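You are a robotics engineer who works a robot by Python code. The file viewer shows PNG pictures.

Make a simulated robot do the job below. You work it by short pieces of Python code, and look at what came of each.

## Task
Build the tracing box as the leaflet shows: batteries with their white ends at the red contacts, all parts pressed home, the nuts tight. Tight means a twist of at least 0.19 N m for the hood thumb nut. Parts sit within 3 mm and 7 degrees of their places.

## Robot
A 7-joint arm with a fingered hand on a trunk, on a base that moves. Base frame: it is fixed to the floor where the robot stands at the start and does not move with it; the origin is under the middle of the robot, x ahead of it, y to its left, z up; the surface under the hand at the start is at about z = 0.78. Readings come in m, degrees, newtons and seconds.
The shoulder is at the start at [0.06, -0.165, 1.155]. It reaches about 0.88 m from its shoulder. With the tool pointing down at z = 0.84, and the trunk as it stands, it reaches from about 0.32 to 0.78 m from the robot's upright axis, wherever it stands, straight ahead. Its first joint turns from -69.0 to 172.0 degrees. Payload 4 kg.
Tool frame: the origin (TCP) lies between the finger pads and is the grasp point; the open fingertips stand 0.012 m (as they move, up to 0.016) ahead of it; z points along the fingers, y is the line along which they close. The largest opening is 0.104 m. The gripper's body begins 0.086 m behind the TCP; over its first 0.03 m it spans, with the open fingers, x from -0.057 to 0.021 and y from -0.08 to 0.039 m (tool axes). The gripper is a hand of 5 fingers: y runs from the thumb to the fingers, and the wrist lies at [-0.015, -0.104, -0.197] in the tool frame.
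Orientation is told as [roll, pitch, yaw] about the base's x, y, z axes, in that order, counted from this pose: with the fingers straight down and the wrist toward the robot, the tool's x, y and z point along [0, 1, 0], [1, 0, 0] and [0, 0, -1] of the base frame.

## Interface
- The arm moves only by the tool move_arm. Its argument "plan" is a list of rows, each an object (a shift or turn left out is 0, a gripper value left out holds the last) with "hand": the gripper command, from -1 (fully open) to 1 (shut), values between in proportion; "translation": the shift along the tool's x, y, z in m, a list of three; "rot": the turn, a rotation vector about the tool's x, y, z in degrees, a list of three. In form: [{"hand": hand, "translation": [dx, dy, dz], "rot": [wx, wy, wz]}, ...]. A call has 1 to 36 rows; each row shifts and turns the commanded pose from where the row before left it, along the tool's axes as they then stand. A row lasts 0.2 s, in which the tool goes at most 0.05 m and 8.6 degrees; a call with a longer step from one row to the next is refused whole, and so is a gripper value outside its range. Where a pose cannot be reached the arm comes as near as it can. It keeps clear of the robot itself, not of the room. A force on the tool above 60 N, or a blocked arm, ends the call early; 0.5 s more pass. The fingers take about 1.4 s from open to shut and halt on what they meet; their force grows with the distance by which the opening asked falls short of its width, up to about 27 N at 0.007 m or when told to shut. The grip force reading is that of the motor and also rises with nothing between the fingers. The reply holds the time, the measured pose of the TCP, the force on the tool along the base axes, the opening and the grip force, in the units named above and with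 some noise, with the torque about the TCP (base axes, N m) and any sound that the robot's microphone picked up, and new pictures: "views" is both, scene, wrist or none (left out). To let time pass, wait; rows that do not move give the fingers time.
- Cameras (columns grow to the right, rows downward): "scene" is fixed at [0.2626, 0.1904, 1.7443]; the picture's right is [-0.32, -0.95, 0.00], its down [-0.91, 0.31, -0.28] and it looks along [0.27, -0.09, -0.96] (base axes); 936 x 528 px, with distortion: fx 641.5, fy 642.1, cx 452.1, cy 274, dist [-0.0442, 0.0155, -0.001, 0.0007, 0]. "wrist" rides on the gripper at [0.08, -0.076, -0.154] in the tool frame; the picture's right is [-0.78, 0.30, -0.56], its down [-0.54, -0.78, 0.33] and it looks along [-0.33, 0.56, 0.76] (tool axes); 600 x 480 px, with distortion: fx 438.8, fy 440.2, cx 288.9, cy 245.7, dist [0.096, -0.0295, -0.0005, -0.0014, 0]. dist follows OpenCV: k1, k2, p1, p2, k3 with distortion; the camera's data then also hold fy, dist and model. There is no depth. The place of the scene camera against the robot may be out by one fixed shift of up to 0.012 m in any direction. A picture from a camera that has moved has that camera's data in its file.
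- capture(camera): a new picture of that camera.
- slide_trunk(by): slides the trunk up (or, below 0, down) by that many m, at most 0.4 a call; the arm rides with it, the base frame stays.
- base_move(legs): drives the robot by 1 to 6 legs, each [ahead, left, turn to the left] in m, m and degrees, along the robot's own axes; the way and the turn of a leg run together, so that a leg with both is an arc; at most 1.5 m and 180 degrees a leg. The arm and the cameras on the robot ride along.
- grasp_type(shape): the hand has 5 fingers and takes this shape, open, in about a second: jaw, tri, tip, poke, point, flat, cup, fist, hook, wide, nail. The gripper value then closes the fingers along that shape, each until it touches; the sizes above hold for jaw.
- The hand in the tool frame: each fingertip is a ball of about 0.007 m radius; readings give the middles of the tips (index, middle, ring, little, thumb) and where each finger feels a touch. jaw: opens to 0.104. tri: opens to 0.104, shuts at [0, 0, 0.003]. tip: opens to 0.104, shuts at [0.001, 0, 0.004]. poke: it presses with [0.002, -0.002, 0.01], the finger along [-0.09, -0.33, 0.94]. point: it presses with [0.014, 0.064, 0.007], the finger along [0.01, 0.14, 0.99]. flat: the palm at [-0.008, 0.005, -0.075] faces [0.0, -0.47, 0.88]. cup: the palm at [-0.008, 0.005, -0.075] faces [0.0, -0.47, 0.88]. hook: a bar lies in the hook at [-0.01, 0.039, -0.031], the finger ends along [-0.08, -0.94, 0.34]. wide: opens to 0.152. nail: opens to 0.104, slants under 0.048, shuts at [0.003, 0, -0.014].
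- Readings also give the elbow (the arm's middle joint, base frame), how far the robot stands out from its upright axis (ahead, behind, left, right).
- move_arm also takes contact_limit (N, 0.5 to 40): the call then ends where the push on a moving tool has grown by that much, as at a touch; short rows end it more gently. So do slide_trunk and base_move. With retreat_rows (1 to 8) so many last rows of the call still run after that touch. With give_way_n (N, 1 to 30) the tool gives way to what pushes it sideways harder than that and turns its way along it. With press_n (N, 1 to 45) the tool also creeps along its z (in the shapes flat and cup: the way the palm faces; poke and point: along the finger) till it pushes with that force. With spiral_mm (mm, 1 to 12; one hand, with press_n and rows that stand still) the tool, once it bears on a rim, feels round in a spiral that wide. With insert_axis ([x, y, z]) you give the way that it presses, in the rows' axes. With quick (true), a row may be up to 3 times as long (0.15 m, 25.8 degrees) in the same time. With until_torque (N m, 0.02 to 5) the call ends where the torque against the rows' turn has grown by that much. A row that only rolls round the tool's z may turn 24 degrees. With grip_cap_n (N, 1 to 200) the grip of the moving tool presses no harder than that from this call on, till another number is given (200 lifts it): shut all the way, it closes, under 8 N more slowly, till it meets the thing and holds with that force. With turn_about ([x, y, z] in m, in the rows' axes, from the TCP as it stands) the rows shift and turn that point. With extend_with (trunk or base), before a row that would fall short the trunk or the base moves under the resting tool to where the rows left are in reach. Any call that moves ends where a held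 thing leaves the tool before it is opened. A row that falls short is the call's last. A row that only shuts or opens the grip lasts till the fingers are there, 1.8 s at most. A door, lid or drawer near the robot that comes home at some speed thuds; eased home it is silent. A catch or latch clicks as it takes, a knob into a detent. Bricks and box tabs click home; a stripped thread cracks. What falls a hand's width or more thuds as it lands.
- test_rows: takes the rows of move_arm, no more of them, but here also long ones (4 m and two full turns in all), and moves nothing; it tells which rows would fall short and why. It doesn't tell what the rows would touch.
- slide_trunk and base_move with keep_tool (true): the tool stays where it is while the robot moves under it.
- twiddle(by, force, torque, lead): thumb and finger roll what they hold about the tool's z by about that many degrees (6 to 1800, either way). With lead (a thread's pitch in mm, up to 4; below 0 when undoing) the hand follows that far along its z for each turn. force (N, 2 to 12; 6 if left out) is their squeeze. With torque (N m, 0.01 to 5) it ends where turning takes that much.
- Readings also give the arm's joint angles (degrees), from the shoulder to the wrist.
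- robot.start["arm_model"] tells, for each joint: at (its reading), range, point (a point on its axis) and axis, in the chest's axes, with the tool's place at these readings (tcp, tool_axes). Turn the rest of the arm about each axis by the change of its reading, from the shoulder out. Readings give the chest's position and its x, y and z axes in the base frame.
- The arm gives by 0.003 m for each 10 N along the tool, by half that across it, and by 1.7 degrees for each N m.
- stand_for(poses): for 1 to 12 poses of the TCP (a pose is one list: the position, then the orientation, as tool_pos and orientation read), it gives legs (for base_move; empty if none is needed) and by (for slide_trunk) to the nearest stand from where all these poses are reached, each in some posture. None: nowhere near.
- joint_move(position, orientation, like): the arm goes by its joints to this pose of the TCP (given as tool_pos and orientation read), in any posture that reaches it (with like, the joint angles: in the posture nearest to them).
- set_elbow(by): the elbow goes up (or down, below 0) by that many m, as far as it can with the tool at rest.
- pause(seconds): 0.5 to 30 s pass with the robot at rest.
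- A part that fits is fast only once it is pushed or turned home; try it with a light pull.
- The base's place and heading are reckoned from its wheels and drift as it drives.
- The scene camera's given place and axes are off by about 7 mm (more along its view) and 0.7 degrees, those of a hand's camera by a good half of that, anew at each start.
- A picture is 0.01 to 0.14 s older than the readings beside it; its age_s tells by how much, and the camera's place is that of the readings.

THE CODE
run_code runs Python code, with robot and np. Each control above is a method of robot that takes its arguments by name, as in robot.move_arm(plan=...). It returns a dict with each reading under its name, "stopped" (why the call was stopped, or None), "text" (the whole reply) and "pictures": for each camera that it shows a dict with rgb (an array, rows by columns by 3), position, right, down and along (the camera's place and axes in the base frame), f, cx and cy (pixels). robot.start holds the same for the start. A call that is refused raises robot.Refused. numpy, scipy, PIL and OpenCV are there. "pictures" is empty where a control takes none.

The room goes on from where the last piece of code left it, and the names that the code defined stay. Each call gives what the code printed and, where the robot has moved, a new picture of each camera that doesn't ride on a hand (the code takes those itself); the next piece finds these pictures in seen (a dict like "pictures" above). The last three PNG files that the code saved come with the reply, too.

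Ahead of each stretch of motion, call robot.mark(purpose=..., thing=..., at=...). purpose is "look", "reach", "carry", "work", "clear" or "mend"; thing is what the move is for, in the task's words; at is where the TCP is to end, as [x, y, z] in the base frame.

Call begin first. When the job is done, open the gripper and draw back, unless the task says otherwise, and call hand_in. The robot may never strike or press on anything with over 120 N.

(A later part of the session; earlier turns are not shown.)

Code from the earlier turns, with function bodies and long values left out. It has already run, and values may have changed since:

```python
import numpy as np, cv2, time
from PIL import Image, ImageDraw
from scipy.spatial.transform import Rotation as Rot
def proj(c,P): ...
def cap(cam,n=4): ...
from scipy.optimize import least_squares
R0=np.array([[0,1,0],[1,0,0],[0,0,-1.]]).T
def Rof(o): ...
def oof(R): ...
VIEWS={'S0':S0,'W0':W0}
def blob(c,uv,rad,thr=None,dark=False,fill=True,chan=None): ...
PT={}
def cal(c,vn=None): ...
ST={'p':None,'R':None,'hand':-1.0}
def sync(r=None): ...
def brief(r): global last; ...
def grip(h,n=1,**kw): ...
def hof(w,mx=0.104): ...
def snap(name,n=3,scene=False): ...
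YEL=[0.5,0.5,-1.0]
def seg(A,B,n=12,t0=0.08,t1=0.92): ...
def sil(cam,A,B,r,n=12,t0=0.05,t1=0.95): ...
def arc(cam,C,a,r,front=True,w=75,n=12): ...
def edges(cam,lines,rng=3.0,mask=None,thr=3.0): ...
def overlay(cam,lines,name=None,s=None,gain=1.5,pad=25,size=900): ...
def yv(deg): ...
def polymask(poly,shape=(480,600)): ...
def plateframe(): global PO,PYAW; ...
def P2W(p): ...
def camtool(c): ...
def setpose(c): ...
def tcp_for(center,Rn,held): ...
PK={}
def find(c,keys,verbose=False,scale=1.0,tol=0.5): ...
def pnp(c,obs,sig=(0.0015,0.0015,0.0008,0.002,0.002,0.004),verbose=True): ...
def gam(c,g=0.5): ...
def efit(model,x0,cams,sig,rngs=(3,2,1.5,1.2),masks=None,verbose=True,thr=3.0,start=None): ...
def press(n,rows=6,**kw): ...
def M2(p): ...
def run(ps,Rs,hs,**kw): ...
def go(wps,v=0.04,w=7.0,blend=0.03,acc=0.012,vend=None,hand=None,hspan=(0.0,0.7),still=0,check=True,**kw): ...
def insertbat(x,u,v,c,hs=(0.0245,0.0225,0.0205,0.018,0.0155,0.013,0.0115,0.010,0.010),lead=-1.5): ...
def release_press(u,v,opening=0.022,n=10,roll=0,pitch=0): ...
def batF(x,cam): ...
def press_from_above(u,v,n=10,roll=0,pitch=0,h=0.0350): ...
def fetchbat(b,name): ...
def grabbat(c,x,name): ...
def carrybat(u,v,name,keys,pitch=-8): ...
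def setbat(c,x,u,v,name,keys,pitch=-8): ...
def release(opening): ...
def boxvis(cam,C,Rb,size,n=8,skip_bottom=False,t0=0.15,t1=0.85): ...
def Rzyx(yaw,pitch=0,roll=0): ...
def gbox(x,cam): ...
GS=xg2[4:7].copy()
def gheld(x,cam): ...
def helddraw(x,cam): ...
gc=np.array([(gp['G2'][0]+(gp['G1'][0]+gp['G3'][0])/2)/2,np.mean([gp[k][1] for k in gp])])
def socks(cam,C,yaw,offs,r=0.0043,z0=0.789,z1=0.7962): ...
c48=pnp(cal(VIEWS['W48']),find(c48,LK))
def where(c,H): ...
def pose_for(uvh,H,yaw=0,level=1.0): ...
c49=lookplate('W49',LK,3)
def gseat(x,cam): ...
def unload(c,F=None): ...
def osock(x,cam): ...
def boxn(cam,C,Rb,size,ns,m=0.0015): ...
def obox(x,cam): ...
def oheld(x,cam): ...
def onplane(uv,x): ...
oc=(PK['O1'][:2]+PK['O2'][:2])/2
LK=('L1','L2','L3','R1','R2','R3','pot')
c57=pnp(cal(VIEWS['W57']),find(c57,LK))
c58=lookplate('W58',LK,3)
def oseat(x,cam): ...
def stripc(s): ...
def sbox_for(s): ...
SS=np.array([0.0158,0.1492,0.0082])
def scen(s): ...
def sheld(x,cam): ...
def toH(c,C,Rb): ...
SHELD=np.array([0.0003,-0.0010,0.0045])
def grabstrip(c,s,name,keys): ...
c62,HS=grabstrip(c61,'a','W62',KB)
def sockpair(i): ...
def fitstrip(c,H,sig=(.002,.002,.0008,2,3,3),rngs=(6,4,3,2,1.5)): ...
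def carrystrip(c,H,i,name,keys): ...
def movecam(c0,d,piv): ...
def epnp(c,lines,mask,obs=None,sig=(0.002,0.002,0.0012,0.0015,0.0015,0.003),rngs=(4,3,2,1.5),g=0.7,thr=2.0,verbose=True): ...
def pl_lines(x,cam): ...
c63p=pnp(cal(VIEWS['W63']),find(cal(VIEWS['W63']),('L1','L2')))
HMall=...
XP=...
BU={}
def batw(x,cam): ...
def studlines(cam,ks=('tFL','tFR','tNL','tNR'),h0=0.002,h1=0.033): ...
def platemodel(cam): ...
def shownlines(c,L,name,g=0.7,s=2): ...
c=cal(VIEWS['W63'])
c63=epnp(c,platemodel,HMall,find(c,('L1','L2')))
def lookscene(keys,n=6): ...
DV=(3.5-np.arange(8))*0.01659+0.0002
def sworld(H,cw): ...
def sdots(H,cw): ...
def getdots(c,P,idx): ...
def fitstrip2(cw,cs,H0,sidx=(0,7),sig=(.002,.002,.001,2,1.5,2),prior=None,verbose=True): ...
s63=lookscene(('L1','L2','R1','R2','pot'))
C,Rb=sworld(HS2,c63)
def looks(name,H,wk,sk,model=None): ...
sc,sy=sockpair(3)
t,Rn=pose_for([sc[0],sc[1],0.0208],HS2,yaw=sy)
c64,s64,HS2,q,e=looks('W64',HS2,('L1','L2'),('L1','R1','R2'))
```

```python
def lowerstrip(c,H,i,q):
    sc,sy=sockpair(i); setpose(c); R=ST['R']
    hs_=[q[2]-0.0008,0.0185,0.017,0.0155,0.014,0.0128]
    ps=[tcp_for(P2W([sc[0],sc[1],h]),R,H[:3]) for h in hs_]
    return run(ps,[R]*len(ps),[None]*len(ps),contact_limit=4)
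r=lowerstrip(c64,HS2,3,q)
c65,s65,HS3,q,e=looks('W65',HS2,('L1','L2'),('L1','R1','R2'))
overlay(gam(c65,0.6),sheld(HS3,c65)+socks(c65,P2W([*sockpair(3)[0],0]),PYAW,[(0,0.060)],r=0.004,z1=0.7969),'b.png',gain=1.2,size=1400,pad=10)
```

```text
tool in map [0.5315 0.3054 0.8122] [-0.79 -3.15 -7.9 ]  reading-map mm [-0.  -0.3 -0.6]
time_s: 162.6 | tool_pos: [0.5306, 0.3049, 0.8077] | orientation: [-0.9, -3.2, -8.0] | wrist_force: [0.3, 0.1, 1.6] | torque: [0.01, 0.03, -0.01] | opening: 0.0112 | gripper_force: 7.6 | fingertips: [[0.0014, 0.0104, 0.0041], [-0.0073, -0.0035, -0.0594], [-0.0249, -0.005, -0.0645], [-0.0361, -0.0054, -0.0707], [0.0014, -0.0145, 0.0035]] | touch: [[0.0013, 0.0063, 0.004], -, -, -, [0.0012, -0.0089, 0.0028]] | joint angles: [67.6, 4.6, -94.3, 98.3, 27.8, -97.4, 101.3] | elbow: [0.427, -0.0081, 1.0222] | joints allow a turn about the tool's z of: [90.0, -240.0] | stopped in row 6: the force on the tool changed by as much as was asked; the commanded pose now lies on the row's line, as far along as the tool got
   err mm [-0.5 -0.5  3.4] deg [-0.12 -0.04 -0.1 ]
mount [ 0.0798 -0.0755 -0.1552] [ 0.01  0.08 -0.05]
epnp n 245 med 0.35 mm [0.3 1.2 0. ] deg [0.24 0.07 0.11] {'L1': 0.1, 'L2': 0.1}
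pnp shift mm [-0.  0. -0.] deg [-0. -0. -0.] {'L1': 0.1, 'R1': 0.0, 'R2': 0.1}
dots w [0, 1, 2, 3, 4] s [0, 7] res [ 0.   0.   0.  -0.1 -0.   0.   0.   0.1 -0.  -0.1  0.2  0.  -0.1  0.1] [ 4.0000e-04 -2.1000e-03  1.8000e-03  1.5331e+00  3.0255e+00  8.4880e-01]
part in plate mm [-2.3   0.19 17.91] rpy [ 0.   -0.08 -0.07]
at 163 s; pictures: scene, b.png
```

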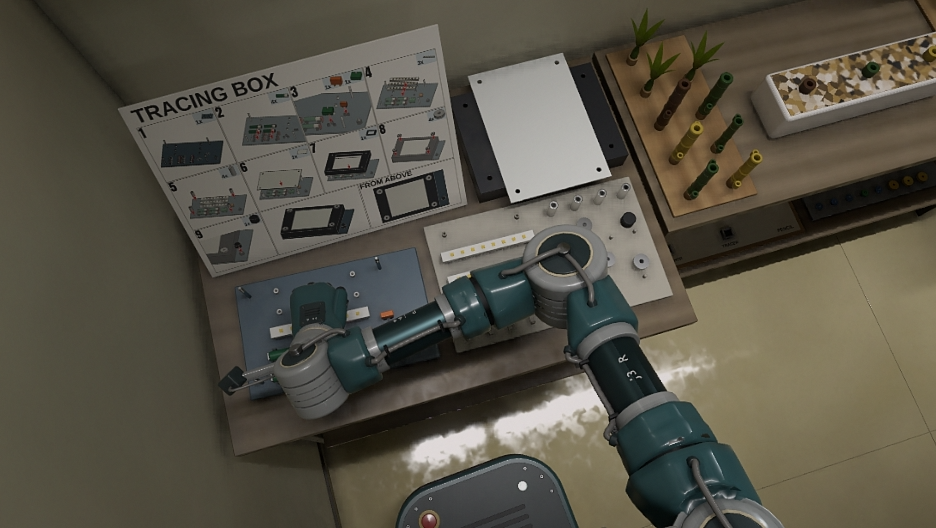

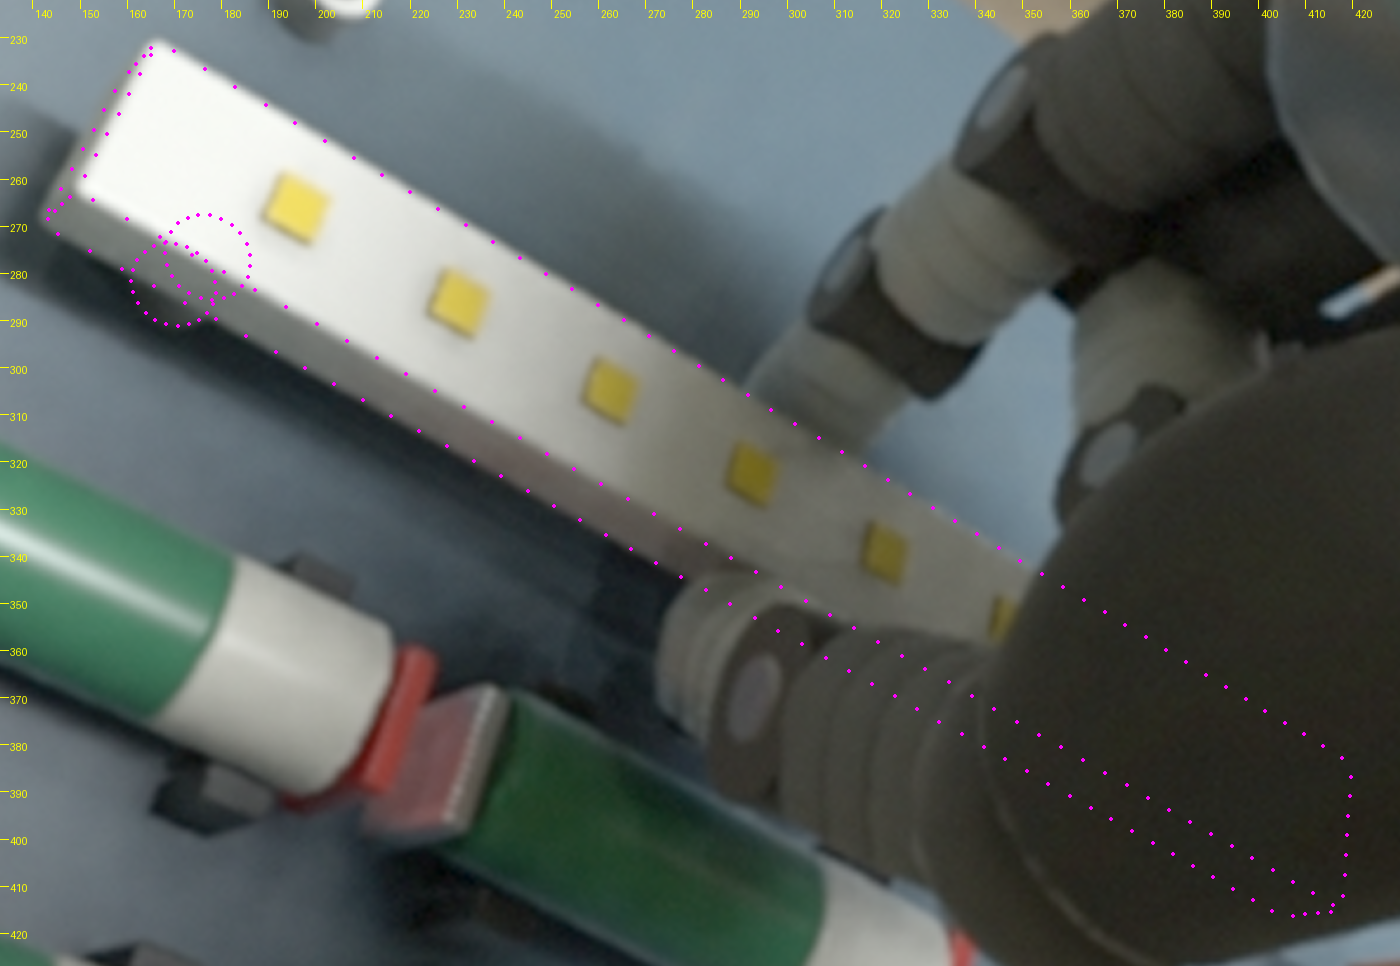

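```python
robot.mark(purpose='work',thing='LED strip',at=[0.5306,0.305,0.802])
r=press(13,rows=8,grip_cap_n=14)
H=HS3.copy(); H[2]-=0.0015
c66,s66,HS4,q,e=looks('W66',H,('L1','L2'),('L1','R1','R2'))
overlay(gam(c66,0.6),sheld(HS4,c66)+socks(c66,P2W([*sockpair(3)[0],0]),PYAW,[(0,0.060)],r=0.004,z1=0.7969),'b.png',gain=1.2,size=1400,pad=10)
```

```text
time_s: 164.4 | tool_pos: [0.5302, 0.3051, 0.805] | orientation: [-0.8, -3.3, -7.9] | wrist_force: [-2.4, -0.8, 12.6] | mean force: [-2.52, -0.53, 9.3] | torque: [0.02, 0.08, 0.02] | opening: 0.0117 | gripper_force: 14.2 | fingertips: [[0.0004, 0.0102, 0.0036], [-0.0073, -0.0035, -0.0594], [-0.0249, -0.005, -0.0645], [-0.0361, -0.0054, -0.0707], [-0.0008, -0.0153, 0.0028]] | touch: [[0.0008, 0.0057, 0.0045], -, -, -, [0.0007, -0.0099, 0.0028]] | joint angles: [67.0, 4.6, -94.6, 97.7, 27.1, -96.6, 101.2] | elbow: [0.424, -0.009, 1.0189] | joints allow a turn about the tool's z of: [90.0, -90.0]
   err mm [-0.4  0.2 -2.7] deg [ 0.09 -0.11  0.11]
mount [ 0.0813 -0.0752 -0.1527] [0.11 0.02 0.12]
epnp n 249 med 0.38 mm [ 0.2 -0.5  1.1] deg [0.22 0.09 0.15] {'L1': 0.1, 'L2': 0.1}
pnp shift mm [-0. -0. -0.] deg [ 0. -0. -0.] {'L1': 0.1, 'R1': 0.0, 'R2': 0.1}
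dots w [0, 1, 2, 3, 4] s [0, 7] res [ 0.   0.  -0.   0.  -0.1 -0.   0.2 -0.1 -0.1  0.   0.1  0.  -0.1  0. ] [-1.0000e-04 -2.3000e-03  0.0000e+00  1.4951e+00  2.9999e+00  6.3350e-01]
part in plate mm [-2.26 -0.03 15.49] rpy [ 0.04 -0.31  0.  ]
at 164 s; pictures: scene, b.png
```

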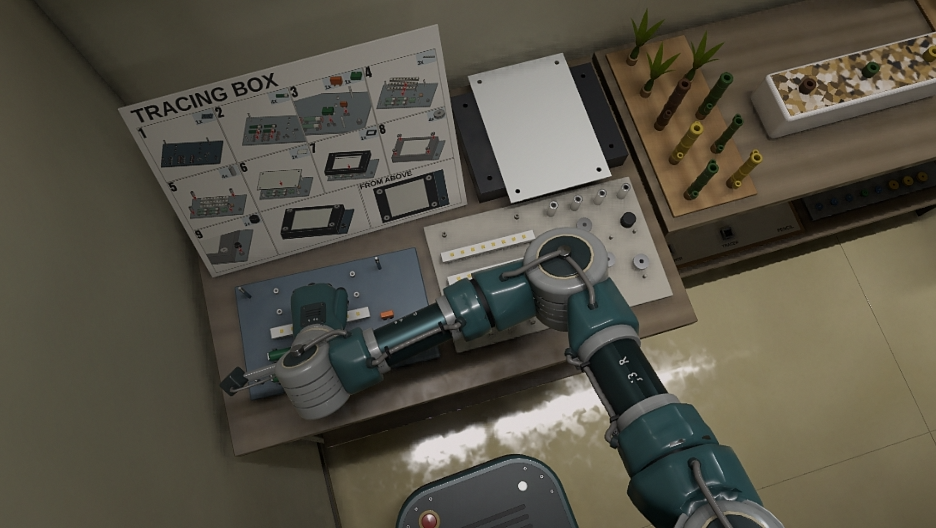

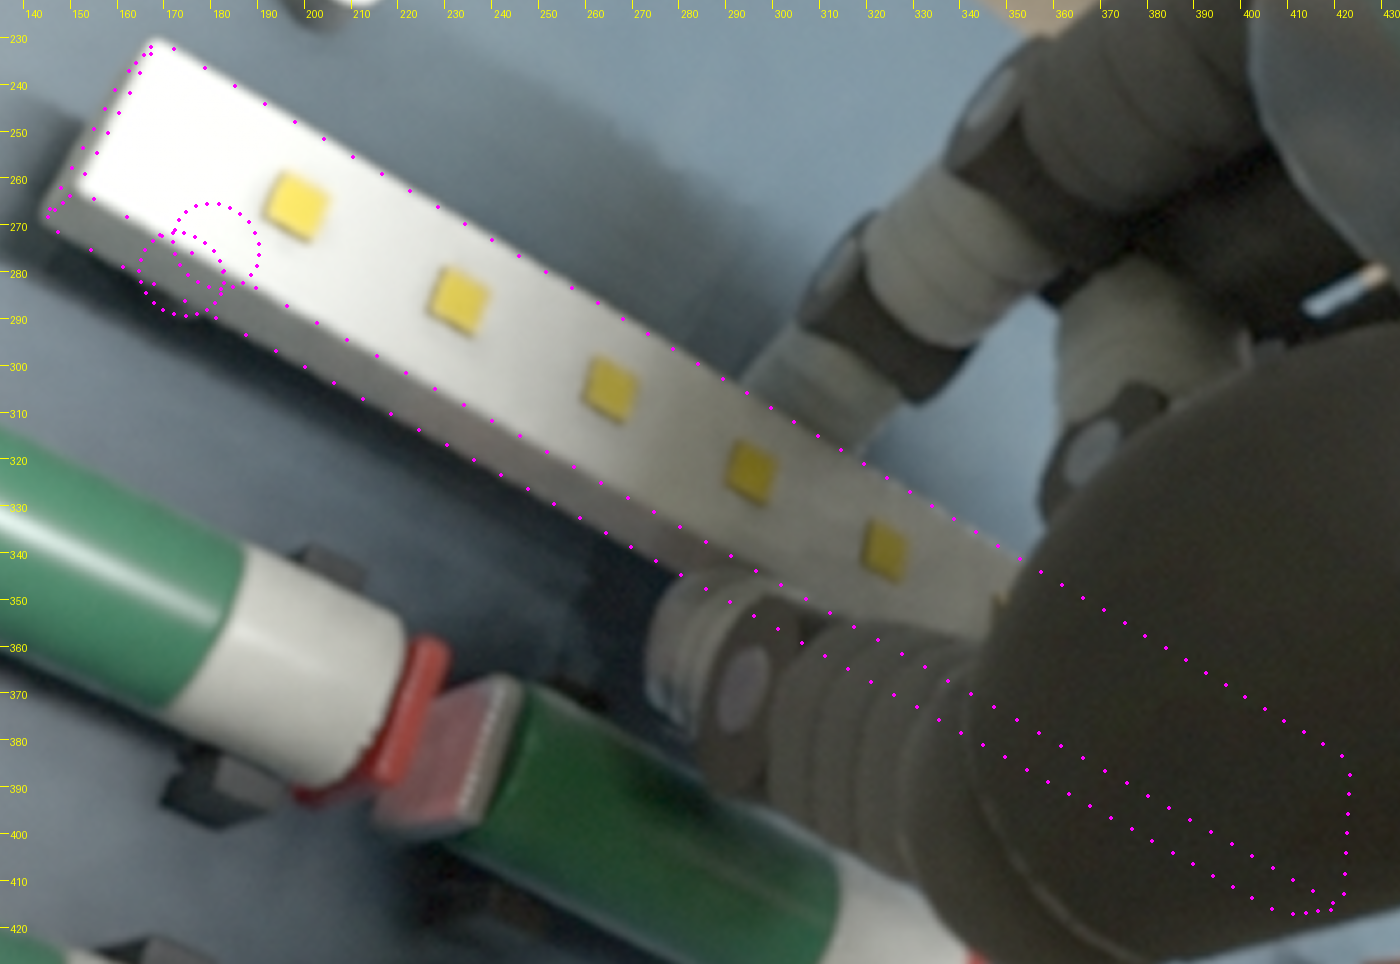

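```python
r=press(18,rows=6,grip_cap_n=17)
H=HS4.copy(); H[2]-=0.001
c67,s67,HS5,q,e=looks('W67',H,('L1','L2'),('L1','R1','R2'))
overlay(gam(c67,0.6),sheld(HS5,c67)+socks(c67,P2W([*sockpair(3)[0],0]),PYAW,[(0,0.060)],r=0.004,z1=0.7969),'b.png',gain=1.2,size=1400,pad=10)
```

```text
time_s: 166.0 | tool_pos: [0.5307, 0.3048, 0.7996] | orientation: [-0.8, -3.3, -8.0] | wrist_force: [-3.4, -0.9, 17.2] | mean force: [-4.4, -1.57, 14.29] | torque: [0.08, 0.11, -0.03] | opening: 0.0118 | gripper_force: 17.1 | fingertips: [[0.0006, 0.0087, 0.0039], [-0.0073, -0.0035, -0.0594], [-0.0249, -0.005, -0.0645], [-0.0361, -0.0054, -0.0707], [0.0004, -0.0154, 0.0016]] | touch: [[0.0011, 0.0056, 0.0036], -, -, -, [0.0012, -0.0123, 0.0031]] | joint angles: [66.7, 4.6, -94.7, 97.2, 26.7, -96.1, 101.2] | elbow: [0.4193, -0.0073, 1.0163] | joints allow a turn about the tool's z of: [90.0, -80.0] | heard: snap
   err mm [ 0.5 -0.3 -5.4] deg [-0.   0.  -0.1]
mount [ 0.0803 -0.0752 -0.1564] [ 0.13 -0.06  0.08]
epnp n 248 med 0.38 mm [ 0.4  0.5 -0.8] deg [0.27 0.05 0.14] {'L1': 0.1, 'L2': 0.1}
pnp shift mm [-0.1 -0.  -0. ] deg [-0. -0. -0.] {'L1': 0.0, 'R1': 0.0, 'R2': 0.1}
dots w [0, 1, 2, 3, 4] s [0, 7] res [ 0.   0.   0.   0.  -0.1 -0.1  0.1  0.1 -0.1 -0.2  0.1 -0.  -0.1  0.1] [-2.0000e-04 -2.6000e-03 -6.0000e-04  1.4353e+00  2.9733e+00  4.4640e-01]
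part in plate mm [-2.33 -0.02 12.33] rpy [-0.05 -0.32 -0.11]
at 166 s; pictures: scene, b.png
```

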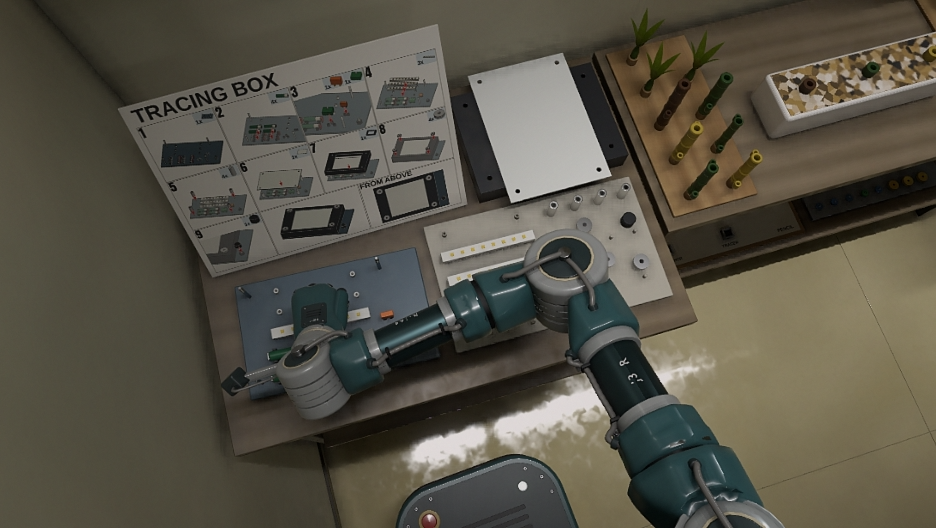

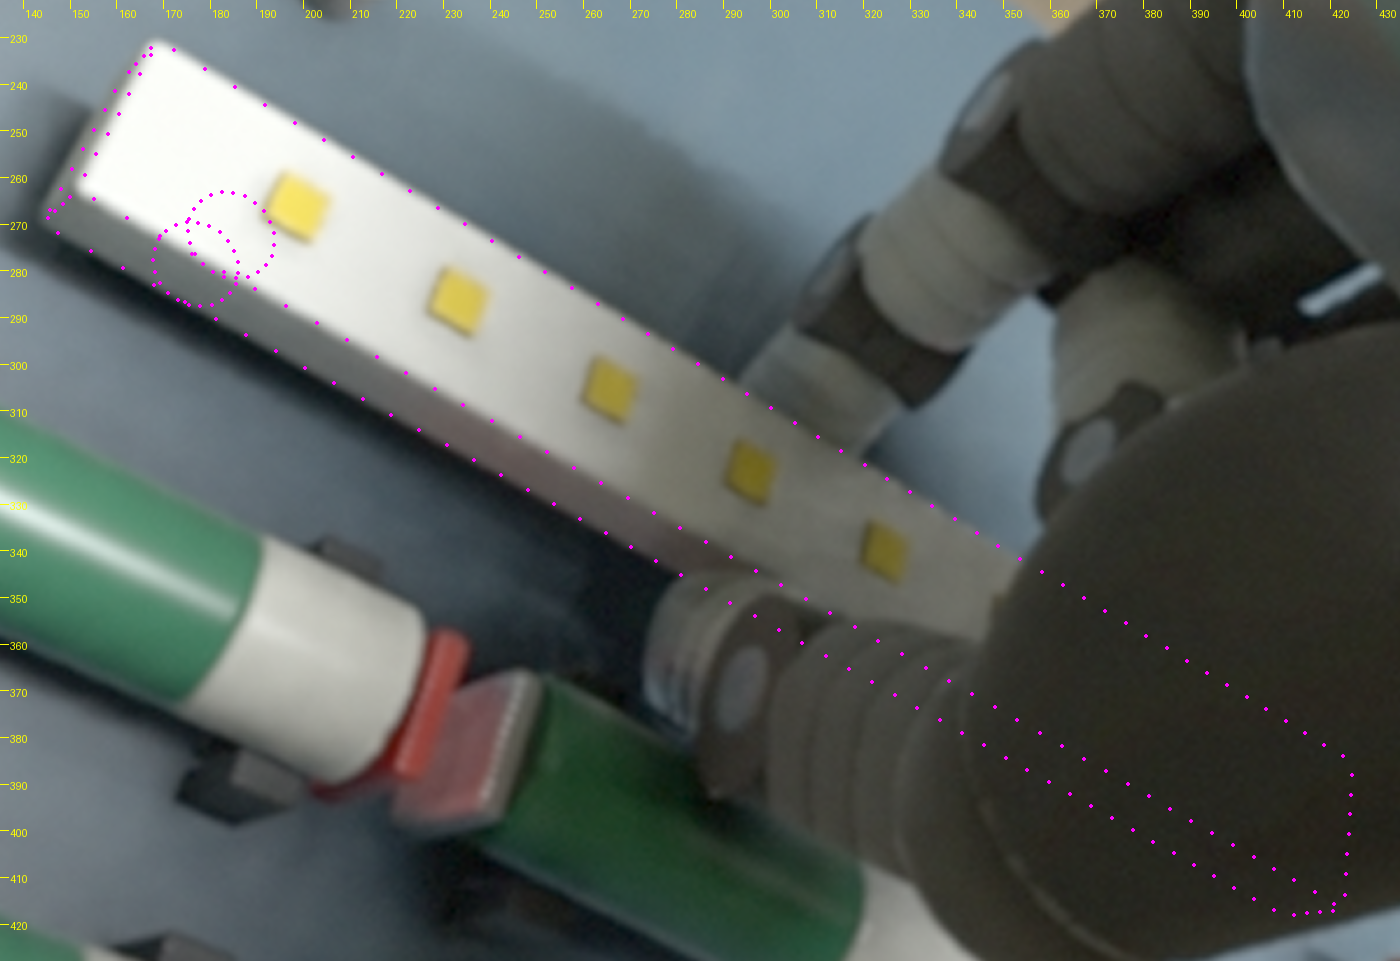

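```python
def letgo(c,opening,thing,up=0.0012):
    p,R=camtool(c); robot.mark(purpose='clear',thing=thing,at=[float(p[0]),float(p[1]),0.86])
    unload(c); t=p+[0,0,up]
    return run([t,t],[R]*2,[None,hof(opening)])
def fetchstrip(s,name,keys):
    sync(); C,y=scen(s); Rg=Rof([0,-3,y-0.8]); t=C-Rg@SHELD
    robot.mark(purpose='reach',thing='LED strip',at=[float(v) for v in t])
    p0=ST['p'].copy()
    r=go([([p0[0],p0[1],0.862],None),([t[0],t[1]+0.03,0.862],Rg),([t[0],t[1],0.825],Rg)],blend=0.028,still=1,hand=hof(0.024),hspan=(0.2,0.5))
    c=cal(snap(name,3)); c=pnp(c,find(c,keys),sig=(0.003,0.003,0.002,0.002,0.002,0.004)); print(camtool(c)[0])
    Image.fromarray(np.clip(gam(c,0.8)['rgb'],0,255).astype(np.uint8)).resize((1200,960),Image.LANCZOS).save('a.png')
    return c
r=letgo(c67,0.023,'LED strip')
if r['opening']>0.019:
    KC=['fb0','fb1','fb2','fb3']+['fc%d'%i for i in range(8)]
    c68=fetchstrip('b','W68',KC)
```

```text
tool in map [0.5321 0.3058 0.801 ] [-0.41 -3.31 -7.85]  reading-map mm [-1.4 -1.  -1.4]
time_s: 167.6 | tool_pos: [0.5341, 0.3057, 0.8049] | orientation: [-0.7, -3.1, -8.1] | wrist_force: [2.2, -0.3, 1.5] | torque: [0.02, 0.02, -0.04] | opening: 0.0254 | gripper_force: 0.0 | fingertips: [[-0.0007, 0.0148, 0.0045], [-0.0073, -0.0035, -0.0594], [-0.0249, -0.005, -0.0645], [-0.0361, -0.0054, -0.0707], [-0.0004, -0.0204, 0.0003]] | touch: [-, -, -, -, [0.0002, -0.0283, -0.0024]] | joint angles: [66.9, 4.8, -94.2, 97.6, 27.1, -96.5, 100.9] | elbow: [0.4223, -0.0098, 1.0207] | joints allow a turn about the tool's z of: [90.0, -240.0]
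   err mm [ 2.  -0.1  2.7] deg [-0.26  0.24 -0.27]
time_s: 170.2 | tool_pos: [0.5619, 0.0206, 0.8212] | orientation: [0.0, -2.9, -5.7] | wrist_force: [0.3, 0.1, -0.2] | torque: [0.01, 0.0, 0.02] | opening: 0.0233 | gripper_force: 0.1 | fingertips: [[0.0004, 0.0189, 0.0036], [-0.009, -0.0039, -0.0475], [-0.026, -0.0072, -0.0559], [-0.0372, -0.0077, -0.0615], [-0.0002, -0.0199, 0.0022]] | joint angles: [67.3, 53.8, -90.2, 120.1, 28.5, -72.9, 83.3] | elbow: [0.3102, -0.2628, 1.0713] | joints allow a turn about the tool's z of: [100.0, -230.0]
   err mm [ 0.3 -4.3 -3.8] deg [ 0.01  0.1  -0.14]
mount [ 0.08   -0.0752 -0.1539] [-0.03  0.12 -0.15]
pnp shift mm [ 0.2  0.9 -0.1] deg [-0.02 -0.01 -0.02] {'fb0': 0.1, 'fb1': 0.1, 'fb2': 0.1, 'fb3': 0.2, 'fc0': 0.1, 'fc1': 0.3, 'fc2': 0.2, 'fc3': 0.0, 'fc4': 0.4, 'fc5': 0.2, 'fc6': 0.1, 'fc7': 0.1}
[0.56289902 0.02090146 0.82101963]
at 170 s; pictures: scene, a.png
```

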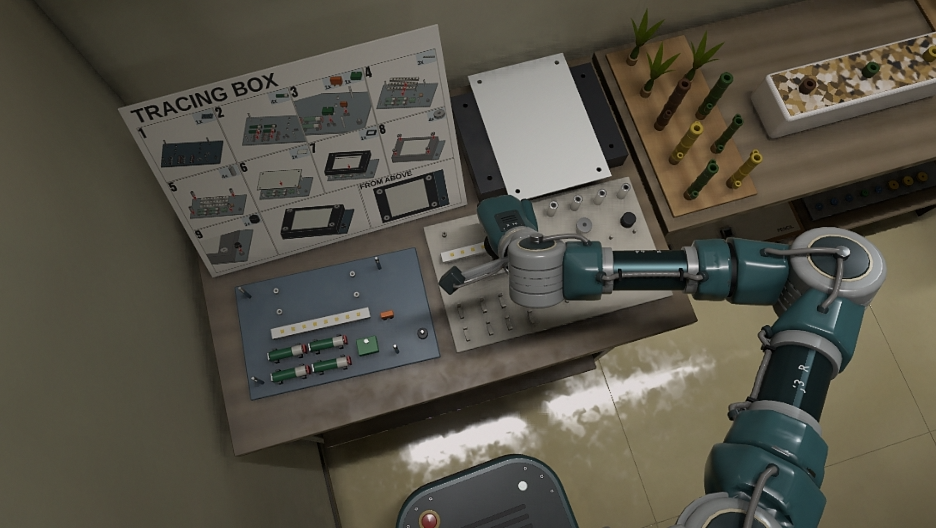

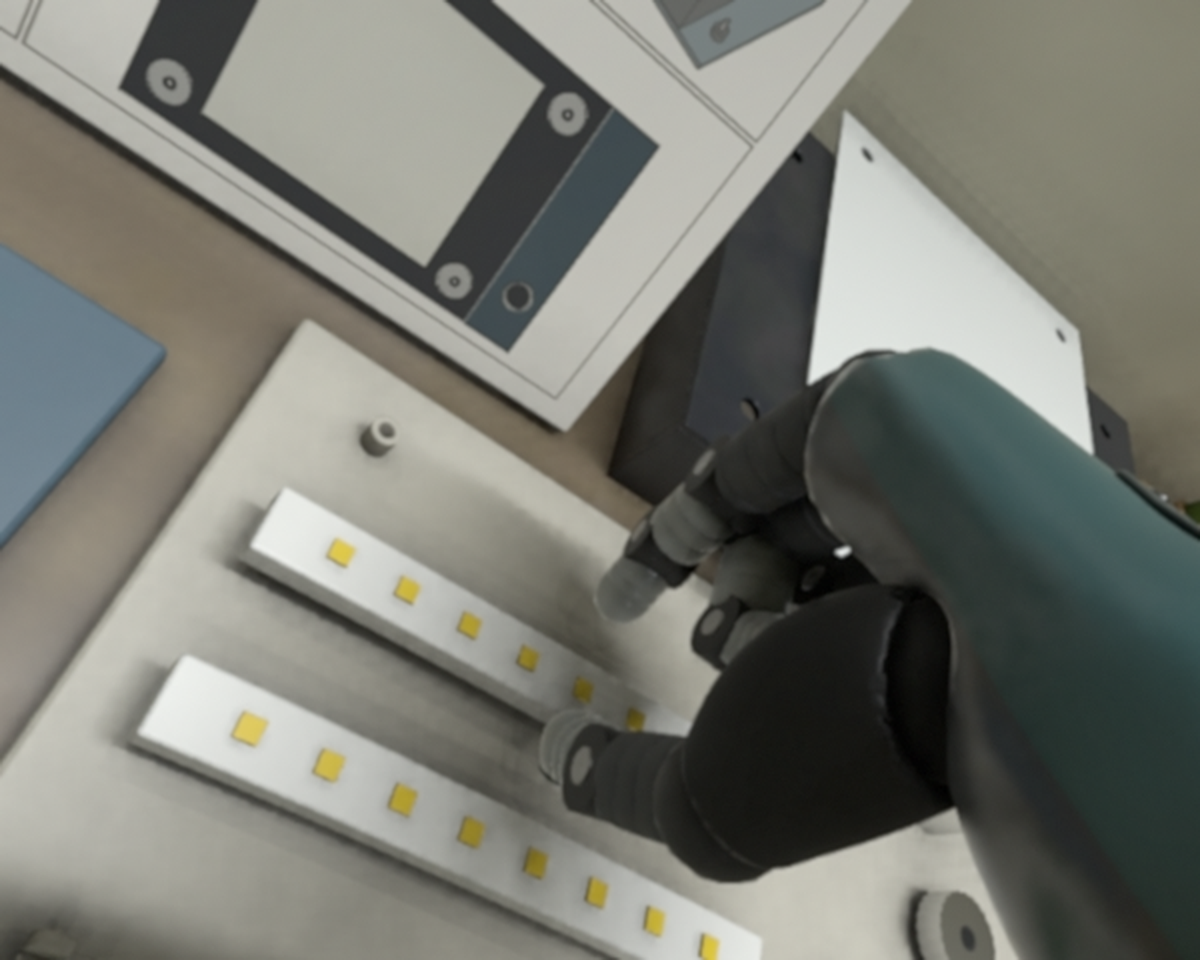

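```python
def grabstrip(c,s,name,keys):
    C,y=scen(s); setpose(c); Rg=Rof([0,-3,y-0.8]); t=C-Rg@SHELD
    r=go([(t,Rg)],v=0.011,acc=0.005,still=2,check=False)
    c=cal(snap(name,2)); c=pnp(c,find(c,keys),verbose=False); p,R=camtool(c); e=R.T@(C-p)-SHELD; print('off mm',(e*1000).round(1),oof(R))
    if np.abs(e).max()>0.0045: return c,None
    setpose(c); t=ST['p']+R@(e*0.7)
    r=run([t,t],[R]*2,[None,1.0],grip_cap_n=7.5) if np.abs(e).max()>0.0012 else grip(1.0,grip_cap_n=7.5)
    c=cal(snap(name+'b',3)); c=pnp(c,find(c,keys),verbose=False)
    H=toH(c,C,Rzyx(y)); print('held',H.round(4)); return c,H
c69,HS=grabstrip(c68,'b','W69',KC)
if HS is not None:
    overlay(gam(c69,0.8),sheld(HS,c69),'b.png',gain=1.1,size=1400,pad=10)
    if 0.0015<HS[2]<0.0062 and 0.009<last['opening']<0.015:
        c70=carrystrip(c69,HS,2,'W70',LK)
```

```text
tool in map [0.5629 0.0209 0.821 ] [-0.21 -2.91 -5.66]  reading-map mm [-1.  -0.3  0.2]
time_s: 171.3 | tool_pos: [0.5606, 0.0265, 0.8075] | orientation: [0.0, -2.9, -5.7] | wrist_force: [-0.7, -0.4, -0.5] | mean force: [-0.23, -0.28, 0.1] | torque: [-0.01, -0.02, 0.01] | opening: 0.0233 | gripper_force: 0.1 | fingertips: [[0.0004, 0.0189, 0.0036], [-0.009, -0.0039, -0.0475], [-0.026, -0.0072, -0.0559], [-0.0372, -0.0077, -0.0615], [-0.0002, -0.0199, 0.0022]] | joint angles: [65.7, 52.7, -90.7, 119.4, 26.5, -72.8, 84.5] | elbow: [0.3144, -0.26, 1.0583] | joints allow a turn about the tool's z of: [100.0, -60.0]
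   err mm [-1.   1.6  1.8] deg [ 0.01  0.1  -0.14]
mount [ 0.0797 -0.0765 -0.1533] [-0.03  0.14 -0.09]
off mm [-1.3  1.   1.7] [-0.21434118 -2.91347718 -5.69503973]
tool in map [0.5607 0.0264 0.8074] [-0.21 -2.91 -5.7 ]  reading-map mm [-0.1  0.1  0.1]
time_s: 172.8 | tool_pos: [0.5595, 0.0257, 0.8075] | orientation: [0.0, -3.1, -5.6] | wrist_force: [-0.6, -0.9, 0.0] | torque: [0.02, 0.02, 0.0] | opening: 0.0134 | gripper_force: 7.8 | fingertips: [[0.0011, 0.0129, 0.0035], [-0.0082, -0.0028, -0.0512], [-0.024, -0.0079, -0.0603], [-0.0347, -0.0077, -0.0665], [-0.0002, -0.0135, 0.0023]] | touch: [[0.0007, 0.0095, 0.0029], -, -, -, [-0.0003, -0.0081, 0.0033]] | joint angles: [65.6, 52.6, -90.7, 119.3, 26.4, -72.7, 84.5] | elbow: [0.3144, -0.26, 1.0583] | joints allow a turn about the tool's z of: [100.0, -60.0]
   err mm [-1.8  0.3  1.3] deg [ 0.19 -0.21  0.11]
mount [ 0.0817 -0.0736 -0.1527] [-0.17  0.07 -0.09]
held [-7.0000e-04 -4.0000e-04  4.8000e-03  9.2330e-01  2.8475e+00  3.3220e-01]
tool in map [0.5612 0.0261 0.806 ] [-0.29 -2.85 -5.67]  reading-map mm [-1.7 -0.4  1.5]
time_s: 176.0 | tool_pos: [0.5622, 0.3034, 0.8218] | orientation: [0.1, -3.1, -7.0] | wrist_force: [-0.1, -0.7, 0.0] | torque: [0.03, 0.01, -0.01] | opening: 0.013 | gripper_force: 7.2 | fingertips: [[0.0011, 0.0129, 0.0035], [-0.0078, -0.0025, -0.0598], [-0.0252, -0.0037, -0.0659], [-0.0371, -0.0051, -0.0694], [-0.0002, -0.0135, 0.0023]] | touch: [[-0.0003, 0.009, 0.0026], -, -, -, [-0.0001, -0.0073, 0.0036]] | joint angles: [68.9, 5.6, -91.8, 95.2, 28.8, -93.4, 97.0] | elbow: [0.4307, -0.0165, 1.0305] | joints allow a turn about the tool's z of: [100.0, -210.0]
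   err mm [-1.6  0.5  2.4] deg [ 0.35 -0.29  0.26]
mount [ 0.0813 -0.0755 -0.1539] [-0.12  0.09  0.02]
at 176 s; pictures: scene, b.png, a.png
```

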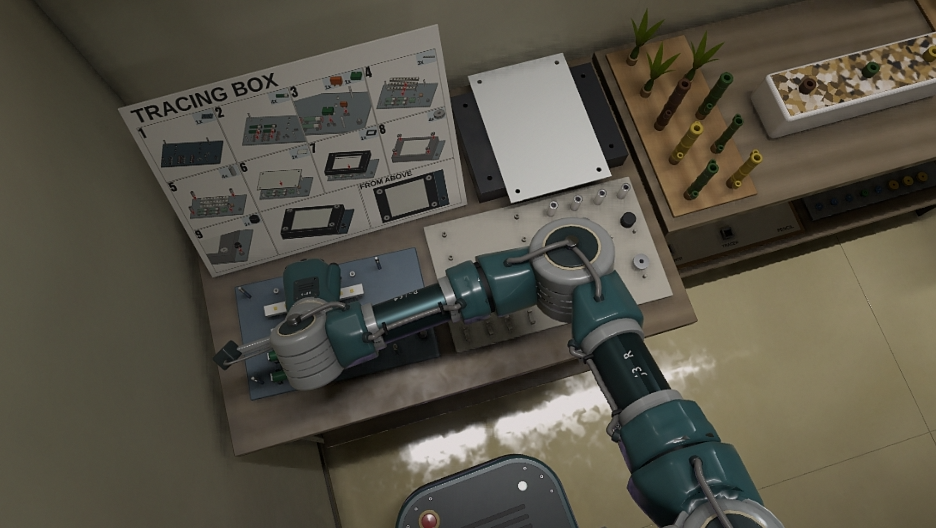

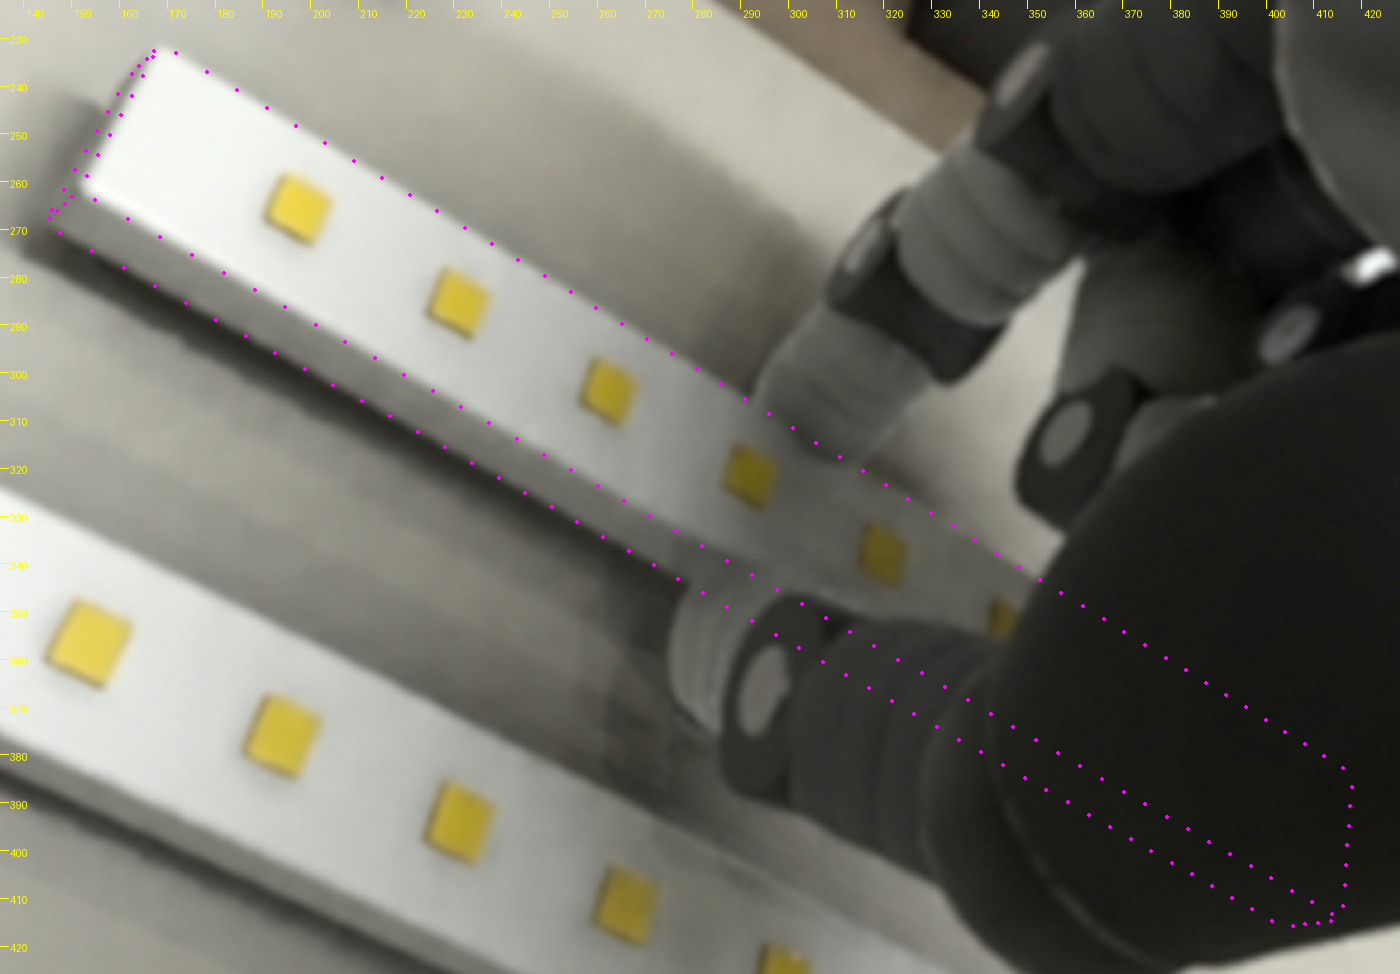

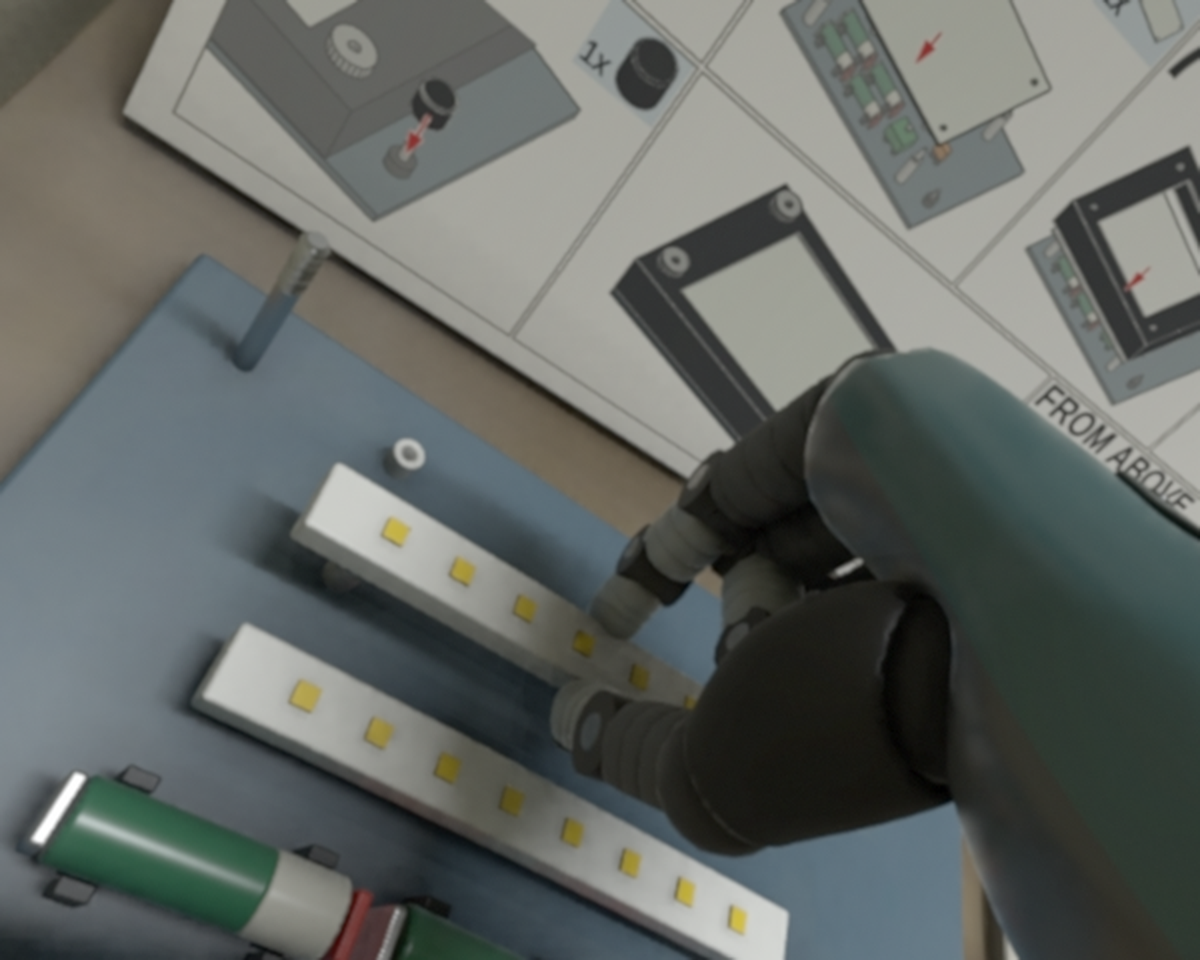

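```python
for i in range(8): PK['e3%d'%i]=np.array([-0.00225,DV[i],0.0179])
E3=['e3%d'%i for i in range(8)]
def platemodel2(cam): return pl_lines(XP,cam)+studlines(cam)+batw(BU['FL'],cam)
c=cal(VIEWS['W70']); c70=epnp(c,platemodel2,HMall,find(c,['L1']+E3)); s70=lookscene(('L1','R1')); HS2=fitstrip2(c70,s70,HS); q,e=where(c70,HS2)
sc,sy=sockpair(2); setpose(c70)
t,Rn=pose_for([sc[0],sc[1],0.0212],HS2,yaw=sy)
r=run([ST['p']+(t-ST['p'])*0.4,ST['p']+(t-ST['p'])*0.8,t,t],[Rn]*4,[None]*4)
c71,s71,HS2,q,e=looks('W71',HS2,['L1']+E3,('L1','R1'),platemodel2); print(sc*1000)
```

```text
epnp n 105 med 0.34 mm [ 0.2  1.1 -0.2] deg [0.01 0.09 0.52] {'L1': 0.1, 'e30': 0.4, 'e31': 0.2, 'e32': 0.4, 'e33': 0.6, 'e37': 0.8}
pnp shift mm [ 0.2 -0.2 -0. ] deg [ 0. -0. -0.] {'L1': 0.2, 'R1': 0.1}
dots w [0, 1, 2, 3, 4] s [0, 7] res [ 0.1  0.1 -0.  -0.  -0.1  0.   0.2  0.  -0.1 -0.2  0.1  0.  -0.3  0.6] [-1.4000e-03  3.0000e-04  6.0000e-03  3.0420e-01  2.8922e+00 -5.3770e-01]
part in plate mm [31.4   1.46 26.26] rpy [-0.55 -0.08  0.04]
tool in map [0.5626 0.3052 0.8213] [ 0.01 -2.97 -6.59]  reading-map mm [-0.4 -1.8  0.5]
time_s: 177.0 | tool_pos: [0.5617, 0.3035, 0.8144] | orientation: [0.6, -3.1, -7.3] | wrist_force: [-0.2, 0.2, -0.2] | torque: [0.02, 0.01, 0.01] | opening: 0.013 | gripper_force: 7.6 | fingertips: [[0.0011, 0.0129, 0.0035], [-0.0078, -0.0025, -0.0598], [-0.0252, -0.0037, -0.0659], [-0.0371, -0.0051, -0.0694], [-0.0002, -0.0135, 0.0023]] | touch: [[-0.0007, 0.0088, 0.0032], -, -, -, [0.0008, -0.0071, 0.0025]] | joint angles: [68.3, 6.2, -92.0, 95.3, 28.1, -92.6, 97.4] | elbow: [0.4249, -0.0216, 1.0265] | joints allow a turn about the tool's z of: [100.0, -230.0]
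   err mm [-1.3 -0.  -1.9] deg [ 0.02 -0.21 -0.64]
mount [ 0.0786 -0.0742 -0.1561] [ 0.09  0.05 -0.05]
epnp n 102 med 0.34 mm [-0.4  1.5 -0.6] deg [0.04 0.09 0.2 ] {'L1': 0.1, 'e30': 0.4, 'e31': 0.3, 'e32': 0.4, 'e33': 0.2, 'e37': 0.3}
pnp shift mm [ 0.  -0.1 -0. ] deg [-0.  0.  0.] {'L1': 0.0, 'R1': 0.0}
dots w [0, 1, 2, 3, 4] s [0, 7] res [ 0.1  0.  -0.   0.  -0.   0.   0.2  0.  -0.1 -0.1  0.1 -0.  -0.3  0.2] [-1.3000e-03  3.0000e-04  5.8000e-03  4.1880e-01  2.8839e+00 -4.6420e-01]
part in plate mm [31.91 -0.25 21.12] rpy [ 0.1  -0.21 -0.25]
[31.9759613 -0.0774231]
at 177 s; pictures: scene
```

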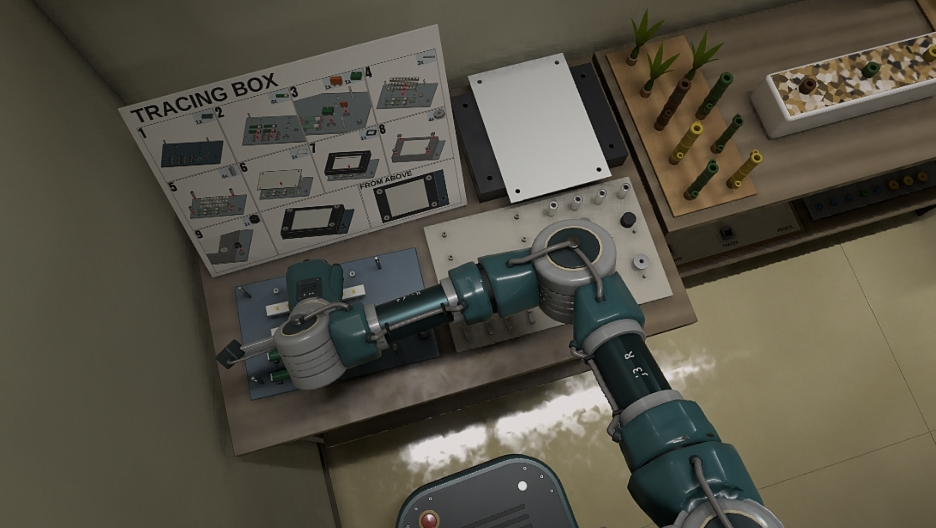

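```python
def seatstrip(c,H,i,q,n1,n2,wk,sk):
    sc,sy=sockpair(i)
    r=lowerstrip(c,H,i,q)
    c,s,H,q,e=looks(n1,H,wk,sk,platemodel2)
    if np.hypot(*(q[:2]-sc))>0.0008 or abs(e[2])>0.5 or abs(e[0])>1 or q[2]>0.0188: print('NOT pressing'); return c,H,False
    robot.mark(purpose='work',thing='LED strip',at=[float(v) for v in camtool(c)[0]-[0,0,0.007]])
    r=press(18,rows=9,grip_cap_n=16)
    H=H.copy(); H[2]-=0.002
    c,s,H,q,e=looks(n2,H,wk,sk,platemodel2)
    overlay(gam(c,0.6),sheld(H,c),'b.png',gain=1.2,size=1400,pad=10)
    return c,H,True
c73,HS5,ok=seatstrip(c71,HS2,2,q,'W72','W73',['L1']+E3,('L1','R1'))
```

```text
tool in map [0.563  0.3033 0.816 ] [ 0.59 -3.09 -7.02]  reading-map mm [-1.3  0.2 -1.6]
time_s: 178.8 | tool_pos: [0.5629, 0.3024, 0.8127] | orientation: [0.4, -3.0, -7.2] | wrist_force: [-1.4, -1.0, 0.4] | torque: [-0.01, 0.0, -0.01] | opening: 0.0129 | gripper_force: 7.4 | fingertips: [[0.0011, 0.0129, 0.0035], [-0.0078, -0.0025, -0.0598], [-0.0252, -0.0037, -0.0659], [-0.0371, -0.0051, -0.0694], [-0.0002, -0.0135, 0.0023]] | touch: [[-0.0003, 0.0092, 0.0031], -, -, -, [-0.0006, -0.0075, 0.0026]] | joint angles: [67.8, 6.0, -92.1, 94.6, 27.7, -92.2, 97.2] | elbow: [0.4253, -0.0176, 1.0263] | joints allow a turn about the tool's z of: [100.0, -210.0] | stopped in row 6: the force on the tool changed by as much as was asked; the commanded pose now lies on the row's line, as far along as the tool got
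   err mm [-0.2 -1.   5.1] deg [-0.17  0.11 -0.19]
mount [ 0.0808 -0.0743 -0.154 ] [ 0.12 -0.11  0.08]
epnp n 99 med 0.32 mm [-1.3  0.1 -0.2] deg [0.04 0.07 0.11] {'L1': 0.3, 'e30': 0.5, 'e31': 0.5, 'e32': 0.4, 'e33': 0.2, 'e37': 0.3}
pnp shift mm [-0. -0. -0.] deg [-0.  0.  0.] {'L1': 0.0, 'R1': 0.0}
dots w [0, 1, 2, 3, 4] s [0, 7] res [ 0.1  0.  -0.  -0.  -0.  -0.   0.   0.1 -0.1 -0.1  0.1  0.  -0.2  0. ] [-1.6000e-03  2.0000e-04  5.6000e-03  5.5080e-01  2.8837e+00 -9.8010e-01]
part in plate mm [32.46 -0.32 17.58] rpy [-0.42 -0.11 -0.14]
time_s: 181.2 | tool_pos: [0.5641, 0.3046, 0.8033] | orientation: [0.9, -3.4, -7.1] | wrist_force: [-5.4, -3.4, 16.1] | mean force: [-4.03, -2.7, 12.41] | torque: [-0.02, 0.03, -0.02] | opening: 0.0123 | gripper_force: 15.9 | fingertips: [[0.001, 0.0113, 0.0031], [-0.0078, -0.0025, -0.0598], [-0.0262, -0.0037, -0.0653], [-0.0371, -0.0051, -0.0694], [-0.0002, -0.0135, 0.0023]] | touch: [[0.001, 0.0069, 0.0029], -, -, -, [-0.0002, -0.0091, 0.0034]] | joint angles: [66.8, 5.8, -92.6, 93.4, 26.4, -90.8, 97.3] | elbow: [0.424, -0.0175, 1.0197] | joints allow a turn about the tool's z of: [100.0, -80.0] | heard: snap
   err mm [ 1.2  2.2 -9.4] deg [ 0.45 -0.46  0.13]
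mount [ 0.0787 -0.076  -0.1526] [-0.01  0.04  0.03]
epnp n 94 med 0.36 mm [0.6 0.9 1.9] deg [0.06 0.05 0.12] {'L1': 0.1, 'e30': 0.4, 'e31': 0.2, 'e32': 0.3, 'e37': 0.1}
pnp shift mm [-0. -0. -0.] deg [ 0. -0. -0.] {'L1': 0.0, 'R1': 0.0}
dots w [0, 1, 2, 3, 4] s [0, 7] res [ 0.1  0.1 -0.1 -0.1 -0.  -0.1  0.1  0.2 -0.1 -0.1  0.1  0.  -0.2  0.1] [-2.0000e-03 -9.0000e-04  2.1000e-03  4.8300e-01  2.8031e+00 -1.2655e+00]
part in plate mm [ 3.192e+01 -2.000e-02  1.225e+01] rpy [-0.36 -0.57 -0.16]
at 181 s; pictures: scene, b.png
```

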